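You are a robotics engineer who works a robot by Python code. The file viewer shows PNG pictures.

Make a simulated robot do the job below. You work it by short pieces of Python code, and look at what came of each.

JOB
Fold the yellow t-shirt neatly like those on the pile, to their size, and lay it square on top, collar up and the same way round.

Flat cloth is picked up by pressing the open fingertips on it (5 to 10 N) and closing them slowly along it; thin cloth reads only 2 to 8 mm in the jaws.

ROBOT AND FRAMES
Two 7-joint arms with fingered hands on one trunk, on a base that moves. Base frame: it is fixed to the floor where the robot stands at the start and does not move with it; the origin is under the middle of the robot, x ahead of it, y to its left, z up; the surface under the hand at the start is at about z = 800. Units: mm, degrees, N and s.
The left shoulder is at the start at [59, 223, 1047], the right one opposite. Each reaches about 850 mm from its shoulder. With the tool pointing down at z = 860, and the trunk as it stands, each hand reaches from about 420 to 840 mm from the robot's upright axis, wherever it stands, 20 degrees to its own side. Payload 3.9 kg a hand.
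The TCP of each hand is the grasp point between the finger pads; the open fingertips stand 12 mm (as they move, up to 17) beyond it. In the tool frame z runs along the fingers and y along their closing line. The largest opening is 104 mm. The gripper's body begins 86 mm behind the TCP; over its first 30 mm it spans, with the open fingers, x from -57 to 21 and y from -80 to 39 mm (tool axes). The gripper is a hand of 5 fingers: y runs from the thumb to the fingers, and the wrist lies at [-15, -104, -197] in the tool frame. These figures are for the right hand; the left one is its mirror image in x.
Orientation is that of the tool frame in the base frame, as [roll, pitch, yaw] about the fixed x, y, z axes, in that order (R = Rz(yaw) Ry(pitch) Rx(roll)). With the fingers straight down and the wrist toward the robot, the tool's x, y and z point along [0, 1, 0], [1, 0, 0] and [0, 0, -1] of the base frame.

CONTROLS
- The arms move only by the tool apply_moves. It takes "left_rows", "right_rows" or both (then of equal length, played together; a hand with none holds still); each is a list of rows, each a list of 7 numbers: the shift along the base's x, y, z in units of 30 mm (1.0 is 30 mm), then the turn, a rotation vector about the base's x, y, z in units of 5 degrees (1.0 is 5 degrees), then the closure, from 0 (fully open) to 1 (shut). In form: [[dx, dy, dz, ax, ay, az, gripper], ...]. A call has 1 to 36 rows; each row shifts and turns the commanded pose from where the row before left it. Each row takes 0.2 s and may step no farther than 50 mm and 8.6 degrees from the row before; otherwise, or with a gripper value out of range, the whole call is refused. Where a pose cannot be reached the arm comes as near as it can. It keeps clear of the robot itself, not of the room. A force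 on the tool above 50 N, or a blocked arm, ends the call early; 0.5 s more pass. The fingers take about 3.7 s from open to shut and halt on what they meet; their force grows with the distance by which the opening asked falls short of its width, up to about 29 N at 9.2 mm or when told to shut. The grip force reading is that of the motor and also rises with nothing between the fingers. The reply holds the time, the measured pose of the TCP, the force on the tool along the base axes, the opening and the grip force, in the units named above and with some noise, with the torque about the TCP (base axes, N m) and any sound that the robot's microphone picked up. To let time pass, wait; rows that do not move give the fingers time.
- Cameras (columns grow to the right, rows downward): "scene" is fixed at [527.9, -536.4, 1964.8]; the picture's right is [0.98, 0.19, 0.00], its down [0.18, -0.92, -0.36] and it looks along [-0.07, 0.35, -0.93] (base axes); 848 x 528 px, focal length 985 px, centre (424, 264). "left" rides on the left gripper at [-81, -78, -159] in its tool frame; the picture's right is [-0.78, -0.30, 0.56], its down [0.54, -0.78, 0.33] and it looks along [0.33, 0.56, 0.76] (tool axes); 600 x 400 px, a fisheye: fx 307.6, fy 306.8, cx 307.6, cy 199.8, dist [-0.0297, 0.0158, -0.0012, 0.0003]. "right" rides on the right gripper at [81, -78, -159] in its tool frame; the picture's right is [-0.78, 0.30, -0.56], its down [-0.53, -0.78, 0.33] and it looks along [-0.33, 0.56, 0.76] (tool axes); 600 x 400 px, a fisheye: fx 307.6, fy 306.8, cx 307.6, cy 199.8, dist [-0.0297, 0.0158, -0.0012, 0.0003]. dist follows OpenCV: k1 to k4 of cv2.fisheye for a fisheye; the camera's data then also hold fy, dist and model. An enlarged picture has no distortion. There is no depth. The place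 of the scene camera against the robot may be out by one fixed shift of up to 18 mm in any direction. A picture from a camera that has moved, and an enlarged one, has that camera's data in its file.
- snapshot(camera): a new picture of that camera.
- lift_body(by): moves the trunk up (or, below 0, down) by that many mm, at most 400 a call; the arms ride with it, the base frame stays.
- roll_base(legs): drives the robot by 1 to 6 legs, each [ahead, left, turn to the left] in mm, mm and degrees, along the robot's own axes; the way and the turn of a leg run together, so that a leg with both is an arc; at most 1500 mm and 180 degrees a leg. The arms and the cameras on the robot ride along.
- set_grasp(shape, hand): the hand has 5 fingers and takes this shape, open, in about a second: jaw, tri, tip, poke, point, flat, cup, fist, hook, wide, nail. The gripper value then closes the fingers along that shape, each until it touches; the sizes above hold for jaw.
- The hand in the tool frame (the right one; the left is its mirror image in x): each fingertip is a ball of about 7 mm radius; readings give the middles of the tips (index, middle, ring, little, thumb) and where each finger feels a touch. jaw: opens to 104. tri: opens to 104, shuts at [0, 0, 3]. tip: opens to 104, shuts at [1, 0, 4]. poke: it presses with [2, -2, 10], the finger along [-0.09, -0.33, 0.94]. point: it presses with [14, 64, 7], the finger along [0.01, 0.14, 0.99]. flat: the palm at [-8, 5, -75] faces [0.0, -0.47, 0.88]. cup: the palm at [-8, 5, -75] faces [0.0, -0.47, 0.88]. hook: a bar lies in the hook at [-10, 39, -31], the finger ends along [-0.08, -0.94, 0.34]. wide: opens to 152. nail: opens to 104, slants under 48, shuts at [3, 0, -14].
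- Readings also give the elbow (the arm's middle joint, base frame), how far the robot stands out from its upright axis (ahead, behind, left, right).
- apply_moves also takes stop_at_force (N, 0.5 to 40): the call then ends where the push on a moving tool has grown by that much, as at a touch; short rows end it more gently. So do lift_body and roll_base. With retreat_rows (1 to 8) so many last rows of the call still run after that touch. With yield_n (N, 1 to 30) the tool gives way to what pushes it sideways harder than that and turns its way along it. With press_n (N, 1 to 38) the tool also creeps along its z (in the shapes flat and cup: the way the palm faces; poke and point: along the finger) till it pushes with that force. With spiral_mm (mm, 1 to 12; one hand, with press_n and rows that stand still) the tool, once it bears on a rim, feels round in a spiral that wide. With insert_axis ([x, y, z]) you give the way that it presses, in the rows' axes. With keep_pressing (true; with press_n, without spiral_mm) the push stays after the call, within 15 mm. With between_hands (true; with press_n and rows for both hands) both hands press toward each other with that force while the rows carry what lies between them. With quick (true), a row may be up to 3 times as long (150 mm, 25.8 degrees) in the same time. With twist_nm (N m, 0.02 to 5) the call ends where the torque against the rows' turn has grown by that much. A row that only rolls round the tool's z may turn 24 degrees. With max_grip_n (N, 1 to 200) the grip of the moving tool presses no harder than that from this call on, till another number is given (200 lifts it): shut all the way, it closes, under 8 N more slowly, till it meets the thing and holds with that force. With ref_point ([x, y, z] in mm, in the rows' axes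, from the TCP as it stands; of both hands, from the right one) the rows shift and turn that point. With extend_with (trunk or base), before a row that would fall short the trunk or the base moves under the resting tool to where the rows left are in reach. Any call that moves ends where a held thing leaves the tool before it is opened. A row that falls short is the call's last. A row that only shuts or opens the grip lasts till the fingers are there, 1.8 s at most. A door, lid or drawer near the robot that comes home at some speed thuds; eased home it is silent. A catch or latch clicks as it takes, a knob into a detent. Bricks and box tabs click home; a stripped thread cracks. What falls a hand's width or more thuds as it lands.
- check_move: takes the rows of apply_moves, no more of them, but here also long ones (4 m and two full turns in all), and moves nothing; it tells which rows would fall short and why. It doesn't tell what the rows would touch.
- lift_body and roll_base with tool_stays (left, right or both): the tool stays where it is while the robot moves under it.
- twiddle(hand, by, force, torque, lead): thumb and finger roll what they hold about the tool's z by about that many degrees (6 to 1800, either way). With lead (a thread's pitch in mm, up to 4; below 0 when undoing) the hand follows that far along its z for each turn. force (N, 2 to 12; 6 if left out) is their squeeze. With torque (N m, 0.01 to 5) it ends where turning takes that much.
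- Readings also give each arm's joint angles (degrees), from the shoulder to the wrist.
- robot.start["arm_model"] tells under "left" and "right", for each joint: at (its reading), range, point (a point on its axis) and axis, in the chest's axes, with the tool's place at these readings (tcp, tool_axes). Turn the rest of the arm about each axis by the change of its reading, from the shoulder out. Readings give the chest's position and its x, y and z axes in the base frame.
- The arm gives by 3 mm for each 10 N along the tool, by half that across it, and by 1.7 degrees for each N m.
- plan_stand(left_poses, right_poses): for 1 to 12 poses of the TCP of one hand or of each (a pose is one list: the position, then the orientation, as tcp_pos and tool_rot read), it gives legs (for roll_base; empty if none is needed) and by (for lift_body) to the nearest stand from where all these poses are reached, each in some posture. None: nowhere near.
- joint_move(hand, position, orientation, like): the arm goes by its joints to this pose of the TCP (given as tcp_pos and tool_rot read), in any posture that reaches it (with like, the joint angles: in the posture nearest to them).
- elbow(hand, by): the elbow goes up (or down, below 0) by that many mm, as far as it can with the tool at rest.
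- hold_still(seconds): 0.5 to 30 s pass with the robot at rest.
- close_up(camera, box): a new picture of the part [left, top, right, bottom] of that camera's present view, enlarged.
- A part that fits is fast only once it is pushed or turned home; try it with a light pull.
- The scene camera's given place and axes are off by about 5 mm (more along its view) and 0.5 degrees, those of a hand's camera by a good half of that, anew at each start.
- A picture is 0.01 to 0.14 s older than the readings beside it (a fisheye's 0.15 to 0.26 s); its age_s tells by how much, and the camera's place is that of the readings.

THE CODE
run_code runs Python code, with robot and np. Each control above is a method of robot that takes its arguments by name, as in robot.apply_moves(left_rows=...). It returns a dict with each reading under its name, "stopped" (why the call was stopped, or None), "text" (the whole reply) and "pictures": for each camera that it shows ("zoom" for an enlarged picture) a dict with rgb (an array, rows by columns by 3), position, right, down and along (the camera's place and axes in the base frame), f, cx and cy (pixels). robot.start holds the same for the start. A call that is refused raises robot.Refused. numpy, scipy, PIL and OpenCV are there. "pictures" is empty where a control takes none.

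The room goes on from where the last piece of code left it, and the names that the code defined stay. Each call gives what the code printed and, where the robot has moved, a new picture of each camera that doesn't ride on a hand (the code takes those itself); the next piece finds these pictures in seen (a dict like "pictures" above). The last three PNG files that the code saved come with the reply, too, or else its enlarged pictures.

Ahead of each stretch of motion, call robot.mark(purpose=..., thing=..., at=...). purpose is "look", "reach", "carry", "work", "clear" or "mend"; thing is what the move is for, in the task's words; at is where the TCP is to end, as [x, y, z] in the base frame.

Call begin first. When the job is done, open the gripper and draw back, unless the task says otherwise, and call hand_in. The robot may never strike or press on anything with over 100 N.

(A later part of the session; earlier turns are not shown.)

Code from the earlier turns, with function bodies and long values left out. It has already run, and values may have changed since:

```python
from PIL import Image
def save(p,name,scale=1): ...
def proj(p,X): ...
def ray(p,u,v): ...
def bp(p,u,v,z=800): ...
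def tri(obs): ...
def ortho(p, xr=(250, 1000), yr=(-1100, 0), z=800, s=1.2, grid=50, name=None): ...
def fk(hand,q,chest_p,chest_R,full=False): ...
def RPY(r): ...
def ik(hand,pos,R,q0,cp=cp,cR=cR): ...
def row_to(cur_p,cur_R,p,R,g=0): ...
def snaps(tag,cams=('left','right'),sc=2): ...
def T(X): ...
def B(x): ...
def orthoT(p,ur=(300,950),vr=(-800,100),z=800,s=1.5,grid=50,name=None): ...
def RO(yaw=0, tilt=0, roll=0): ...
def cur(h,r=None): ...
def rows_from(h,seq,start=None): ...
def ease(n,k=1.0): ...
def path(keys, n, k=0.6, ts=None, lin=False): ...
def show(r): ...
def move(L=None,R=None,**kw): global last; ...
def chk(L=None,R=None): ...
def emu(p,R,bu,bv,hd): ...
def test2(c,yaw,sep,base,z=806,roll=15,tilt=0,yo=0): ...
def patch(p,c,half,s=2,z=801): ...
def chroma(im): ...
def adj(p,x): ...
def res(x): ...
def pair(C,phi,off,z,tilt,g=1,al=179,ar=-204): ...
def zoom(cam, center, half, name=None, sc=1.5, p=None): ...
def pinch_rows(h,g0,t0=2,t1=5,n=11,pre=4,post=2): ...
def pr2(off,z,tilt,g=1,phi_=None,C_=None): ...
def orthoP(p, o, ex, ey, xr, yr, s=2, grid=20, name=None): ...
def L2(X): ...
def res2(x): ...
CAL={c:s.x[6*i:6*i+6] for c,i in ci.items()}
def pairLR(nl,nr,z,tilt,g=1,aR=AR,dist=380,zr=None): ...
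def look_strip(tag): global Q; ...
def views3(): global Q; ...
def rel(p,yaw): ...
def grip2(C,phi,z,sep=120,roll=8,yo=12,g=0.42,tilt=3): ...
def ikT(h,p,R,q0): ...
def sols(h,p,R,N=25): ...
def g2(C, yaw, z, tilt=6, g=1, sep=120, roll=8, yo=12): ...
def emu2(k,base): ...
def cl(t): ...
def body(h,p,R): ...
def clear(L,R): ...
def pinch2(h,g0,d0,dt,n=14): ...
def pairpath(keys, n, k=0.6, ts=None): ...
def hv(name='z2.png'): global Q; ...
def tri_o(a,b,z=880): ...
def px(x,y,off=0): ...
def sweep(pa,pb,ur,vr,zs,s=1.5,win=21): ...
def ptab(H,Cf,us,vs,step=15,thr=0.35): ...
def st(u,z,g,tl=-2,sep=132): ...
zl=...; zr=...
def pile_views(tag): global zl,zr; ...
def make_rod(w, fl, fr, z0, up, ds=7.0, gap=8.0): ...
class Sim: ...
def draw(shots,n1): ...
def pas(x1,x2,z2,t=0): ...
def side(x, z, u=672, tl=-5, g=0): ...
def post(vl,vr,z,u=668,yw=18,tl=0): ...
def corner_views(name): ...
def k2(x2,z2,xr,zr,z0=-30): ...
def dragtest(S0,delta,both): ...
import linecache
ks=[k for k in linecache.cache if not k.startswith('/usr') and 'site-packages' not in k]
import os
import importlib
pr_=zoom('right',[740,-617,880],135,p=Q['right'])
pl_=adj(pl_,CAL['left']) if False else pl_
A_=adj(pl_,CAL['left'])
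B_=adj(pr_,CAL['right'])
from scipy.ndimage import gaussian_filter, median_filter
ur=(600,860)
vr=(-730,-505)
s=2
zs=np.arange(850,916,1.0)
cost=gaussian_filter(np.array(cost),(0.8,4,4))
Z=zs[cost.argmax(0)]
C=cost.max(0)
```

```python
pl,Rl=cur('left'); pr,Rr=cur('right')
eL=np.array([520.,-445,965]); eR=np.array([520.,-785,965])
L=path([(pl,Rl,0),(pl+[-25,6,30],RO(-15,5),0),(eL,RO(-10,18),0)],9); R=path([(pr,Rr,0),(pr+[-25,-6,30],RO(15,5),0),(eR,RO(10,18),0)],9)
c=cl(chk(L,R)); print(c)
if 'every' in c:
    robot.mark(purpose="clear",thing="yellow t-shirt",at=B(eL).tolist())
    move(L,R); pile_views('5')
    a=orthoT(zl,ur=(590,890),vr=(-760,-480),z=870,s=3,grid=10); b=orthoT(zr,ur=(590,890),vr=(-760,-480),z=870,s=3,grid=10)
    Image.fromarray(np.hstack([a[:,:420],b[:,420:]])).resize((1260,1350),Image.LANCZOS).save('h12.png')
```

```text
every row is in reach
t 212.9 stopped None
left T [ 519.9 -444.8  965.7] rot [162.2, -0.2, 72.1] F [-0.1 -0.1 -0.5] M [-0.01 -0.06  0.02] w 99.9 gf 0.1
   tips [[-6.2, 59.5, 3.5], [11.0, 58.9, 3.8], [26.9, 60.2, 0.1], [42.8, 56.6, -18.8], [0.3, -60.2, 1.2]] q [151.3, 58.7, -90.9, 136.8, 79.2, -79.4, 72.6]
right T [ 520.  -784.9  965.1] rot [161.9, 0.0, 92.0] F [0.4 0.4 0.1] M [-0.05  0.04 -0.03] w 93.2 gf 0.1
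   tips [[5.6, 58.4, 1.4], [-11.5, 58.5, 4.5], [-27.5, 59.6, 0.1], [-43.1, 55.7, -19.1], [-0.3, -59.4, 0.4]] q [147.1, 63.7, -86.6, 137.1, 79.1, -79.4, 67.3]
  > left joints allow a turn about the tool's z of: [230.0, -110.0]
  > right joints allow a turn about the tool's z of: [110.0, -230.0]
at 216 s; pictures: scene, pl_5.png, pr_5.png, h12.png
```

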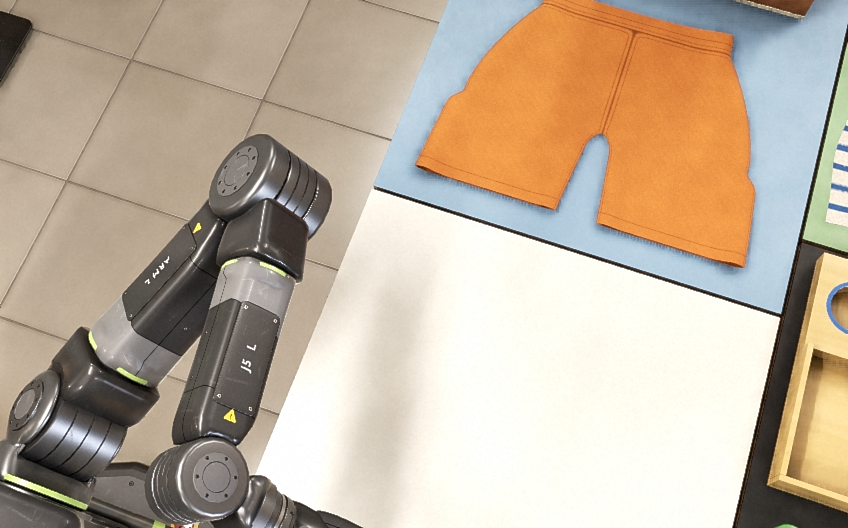

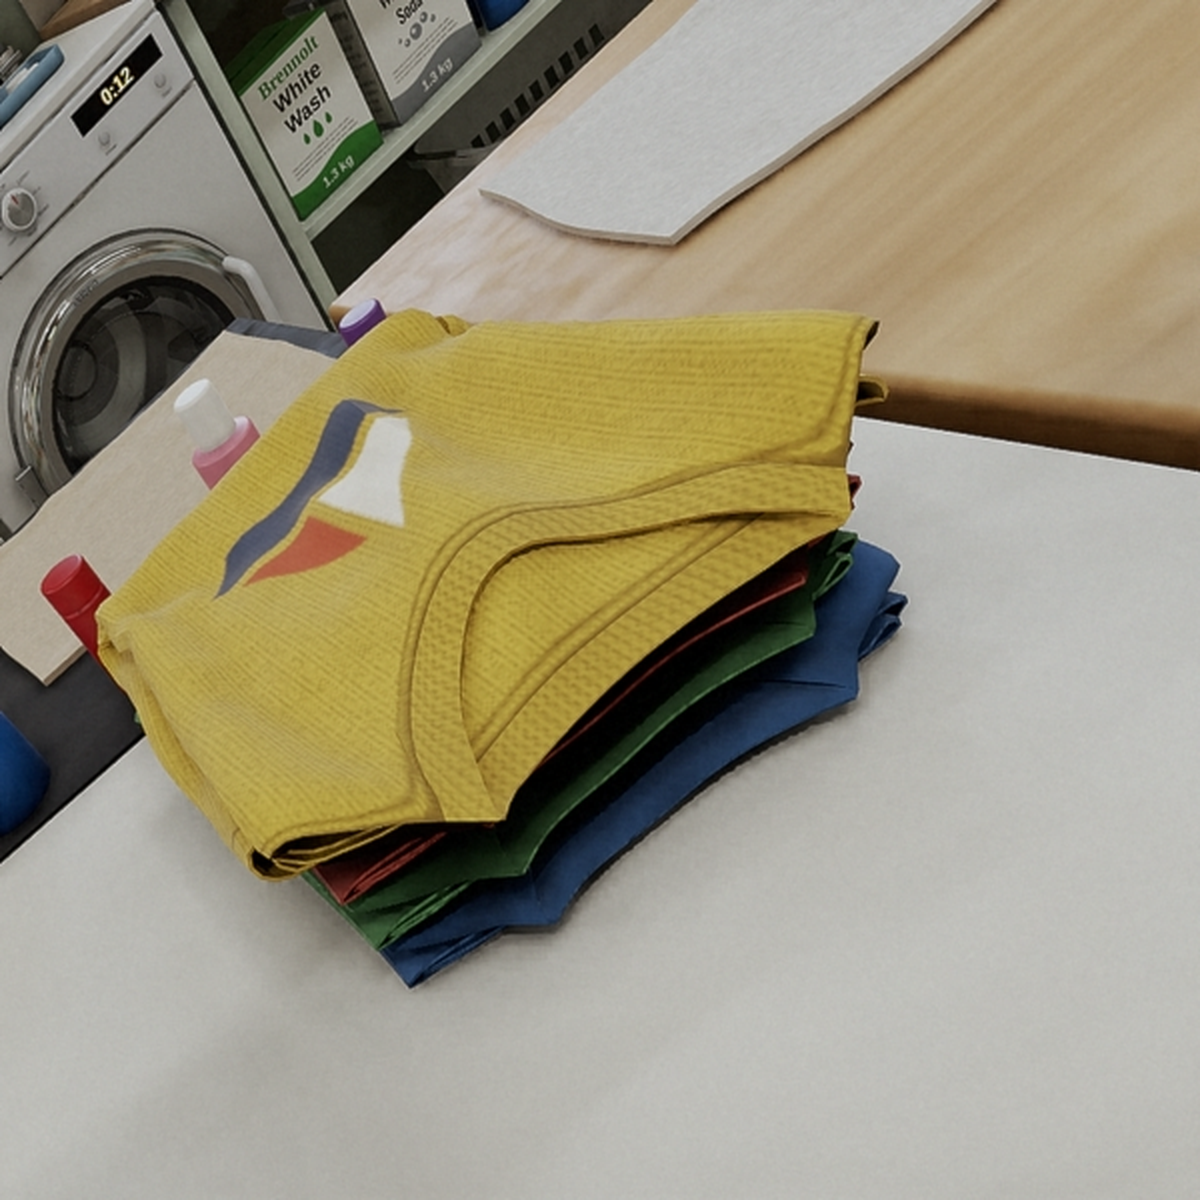

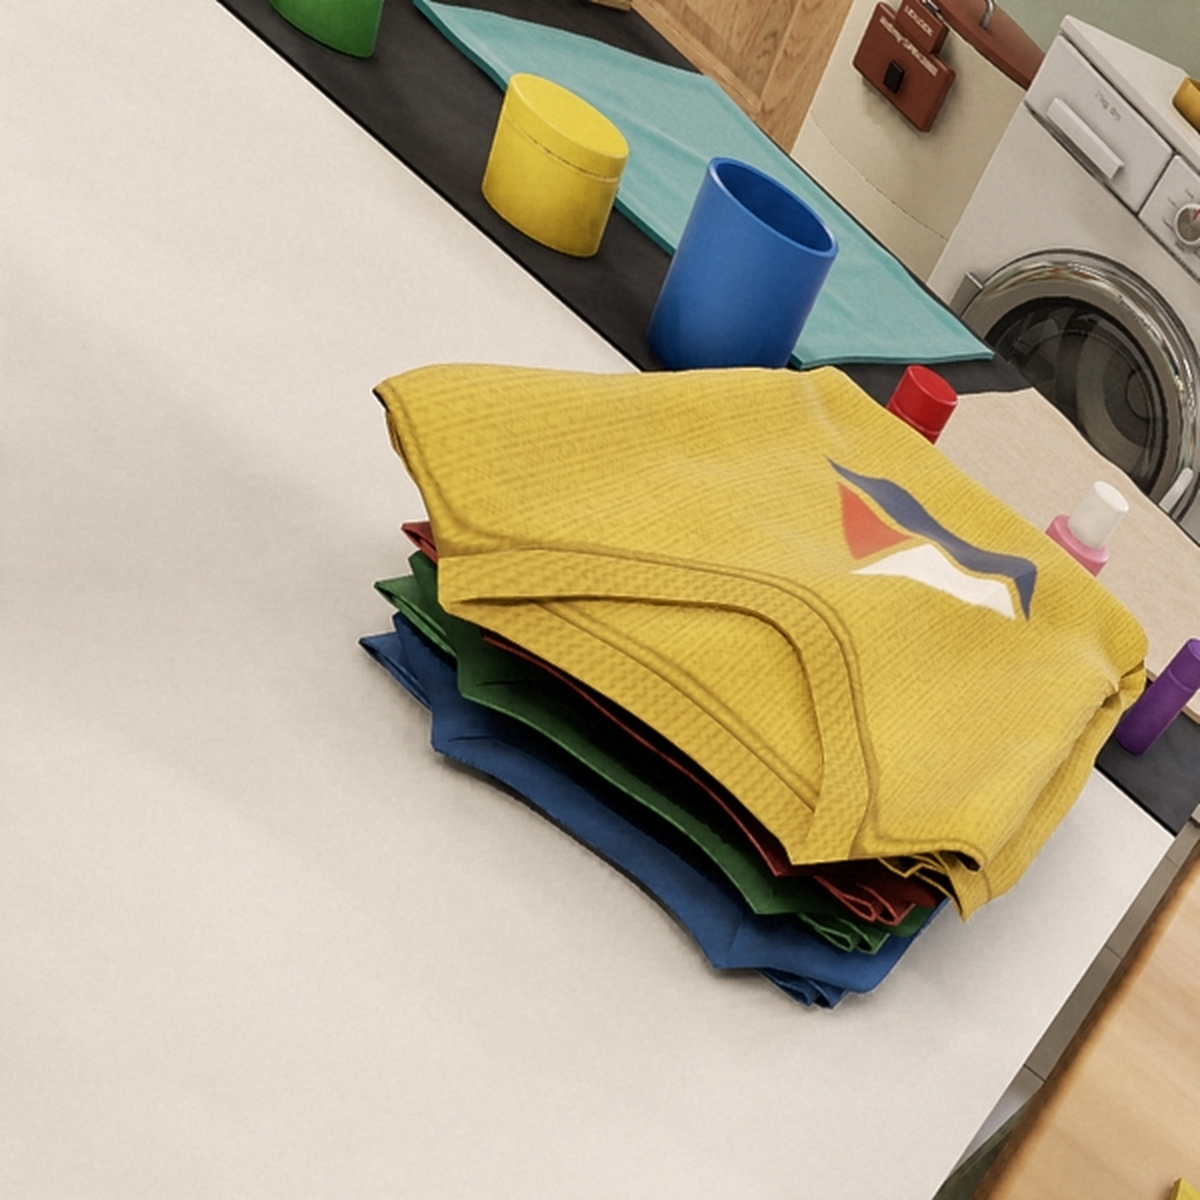

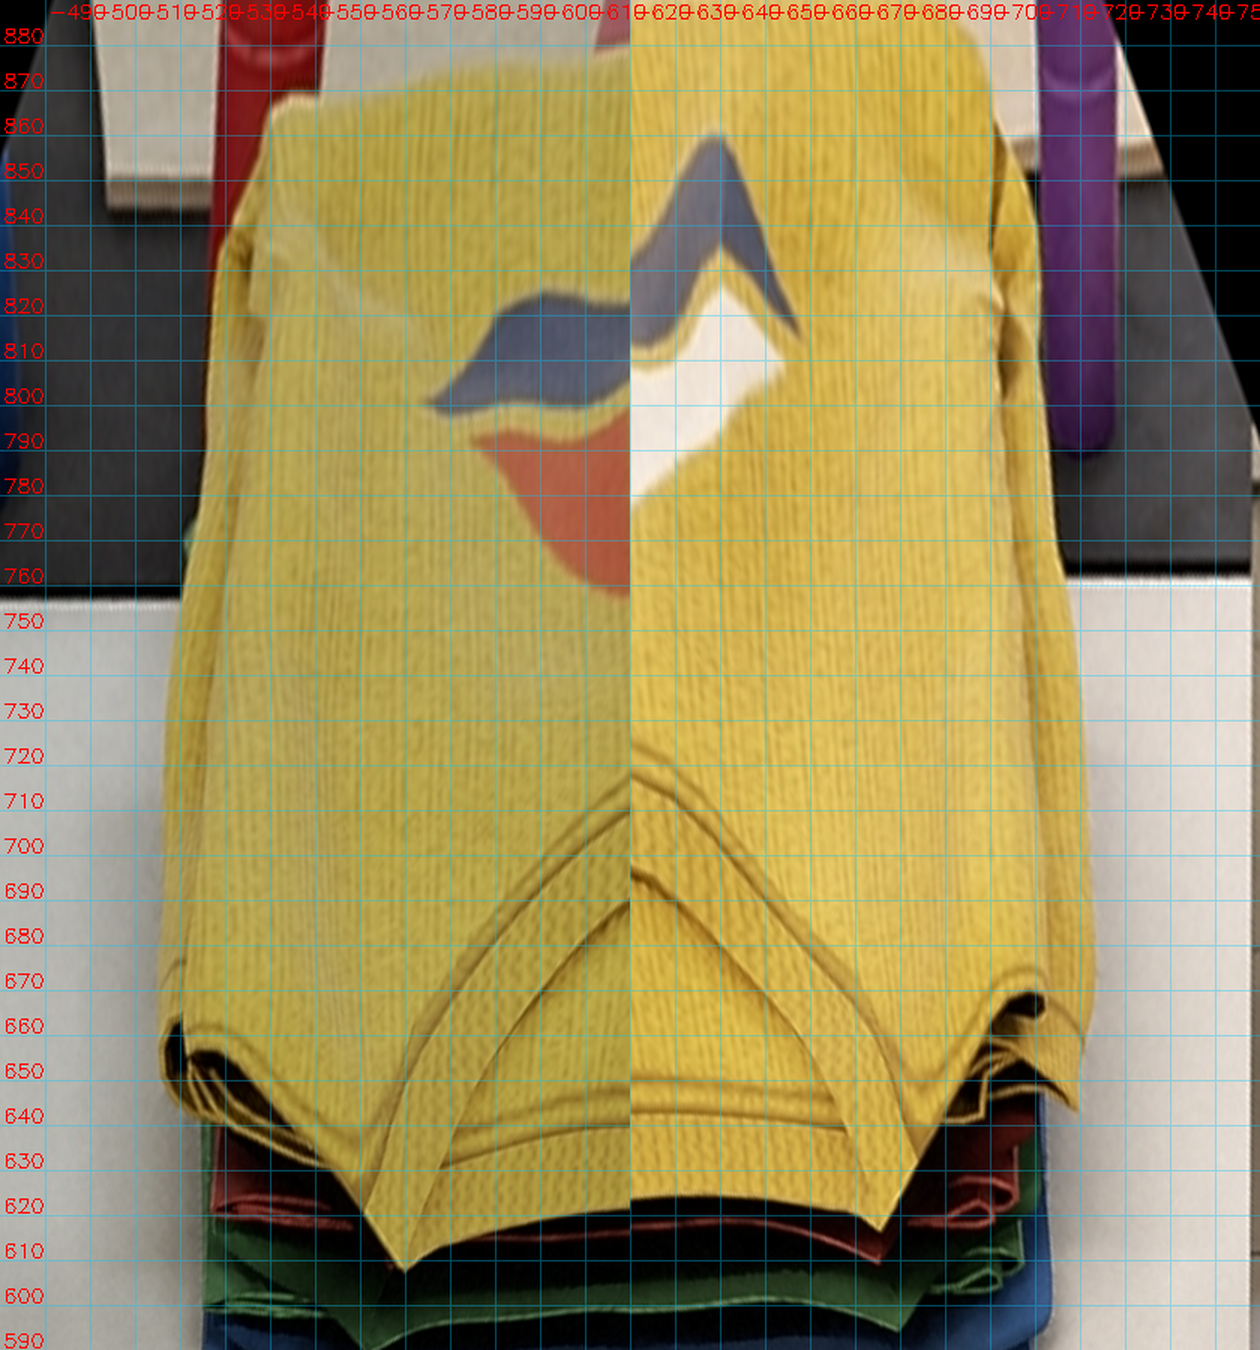

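Request:
hand_in()

```text
Handed in.
```

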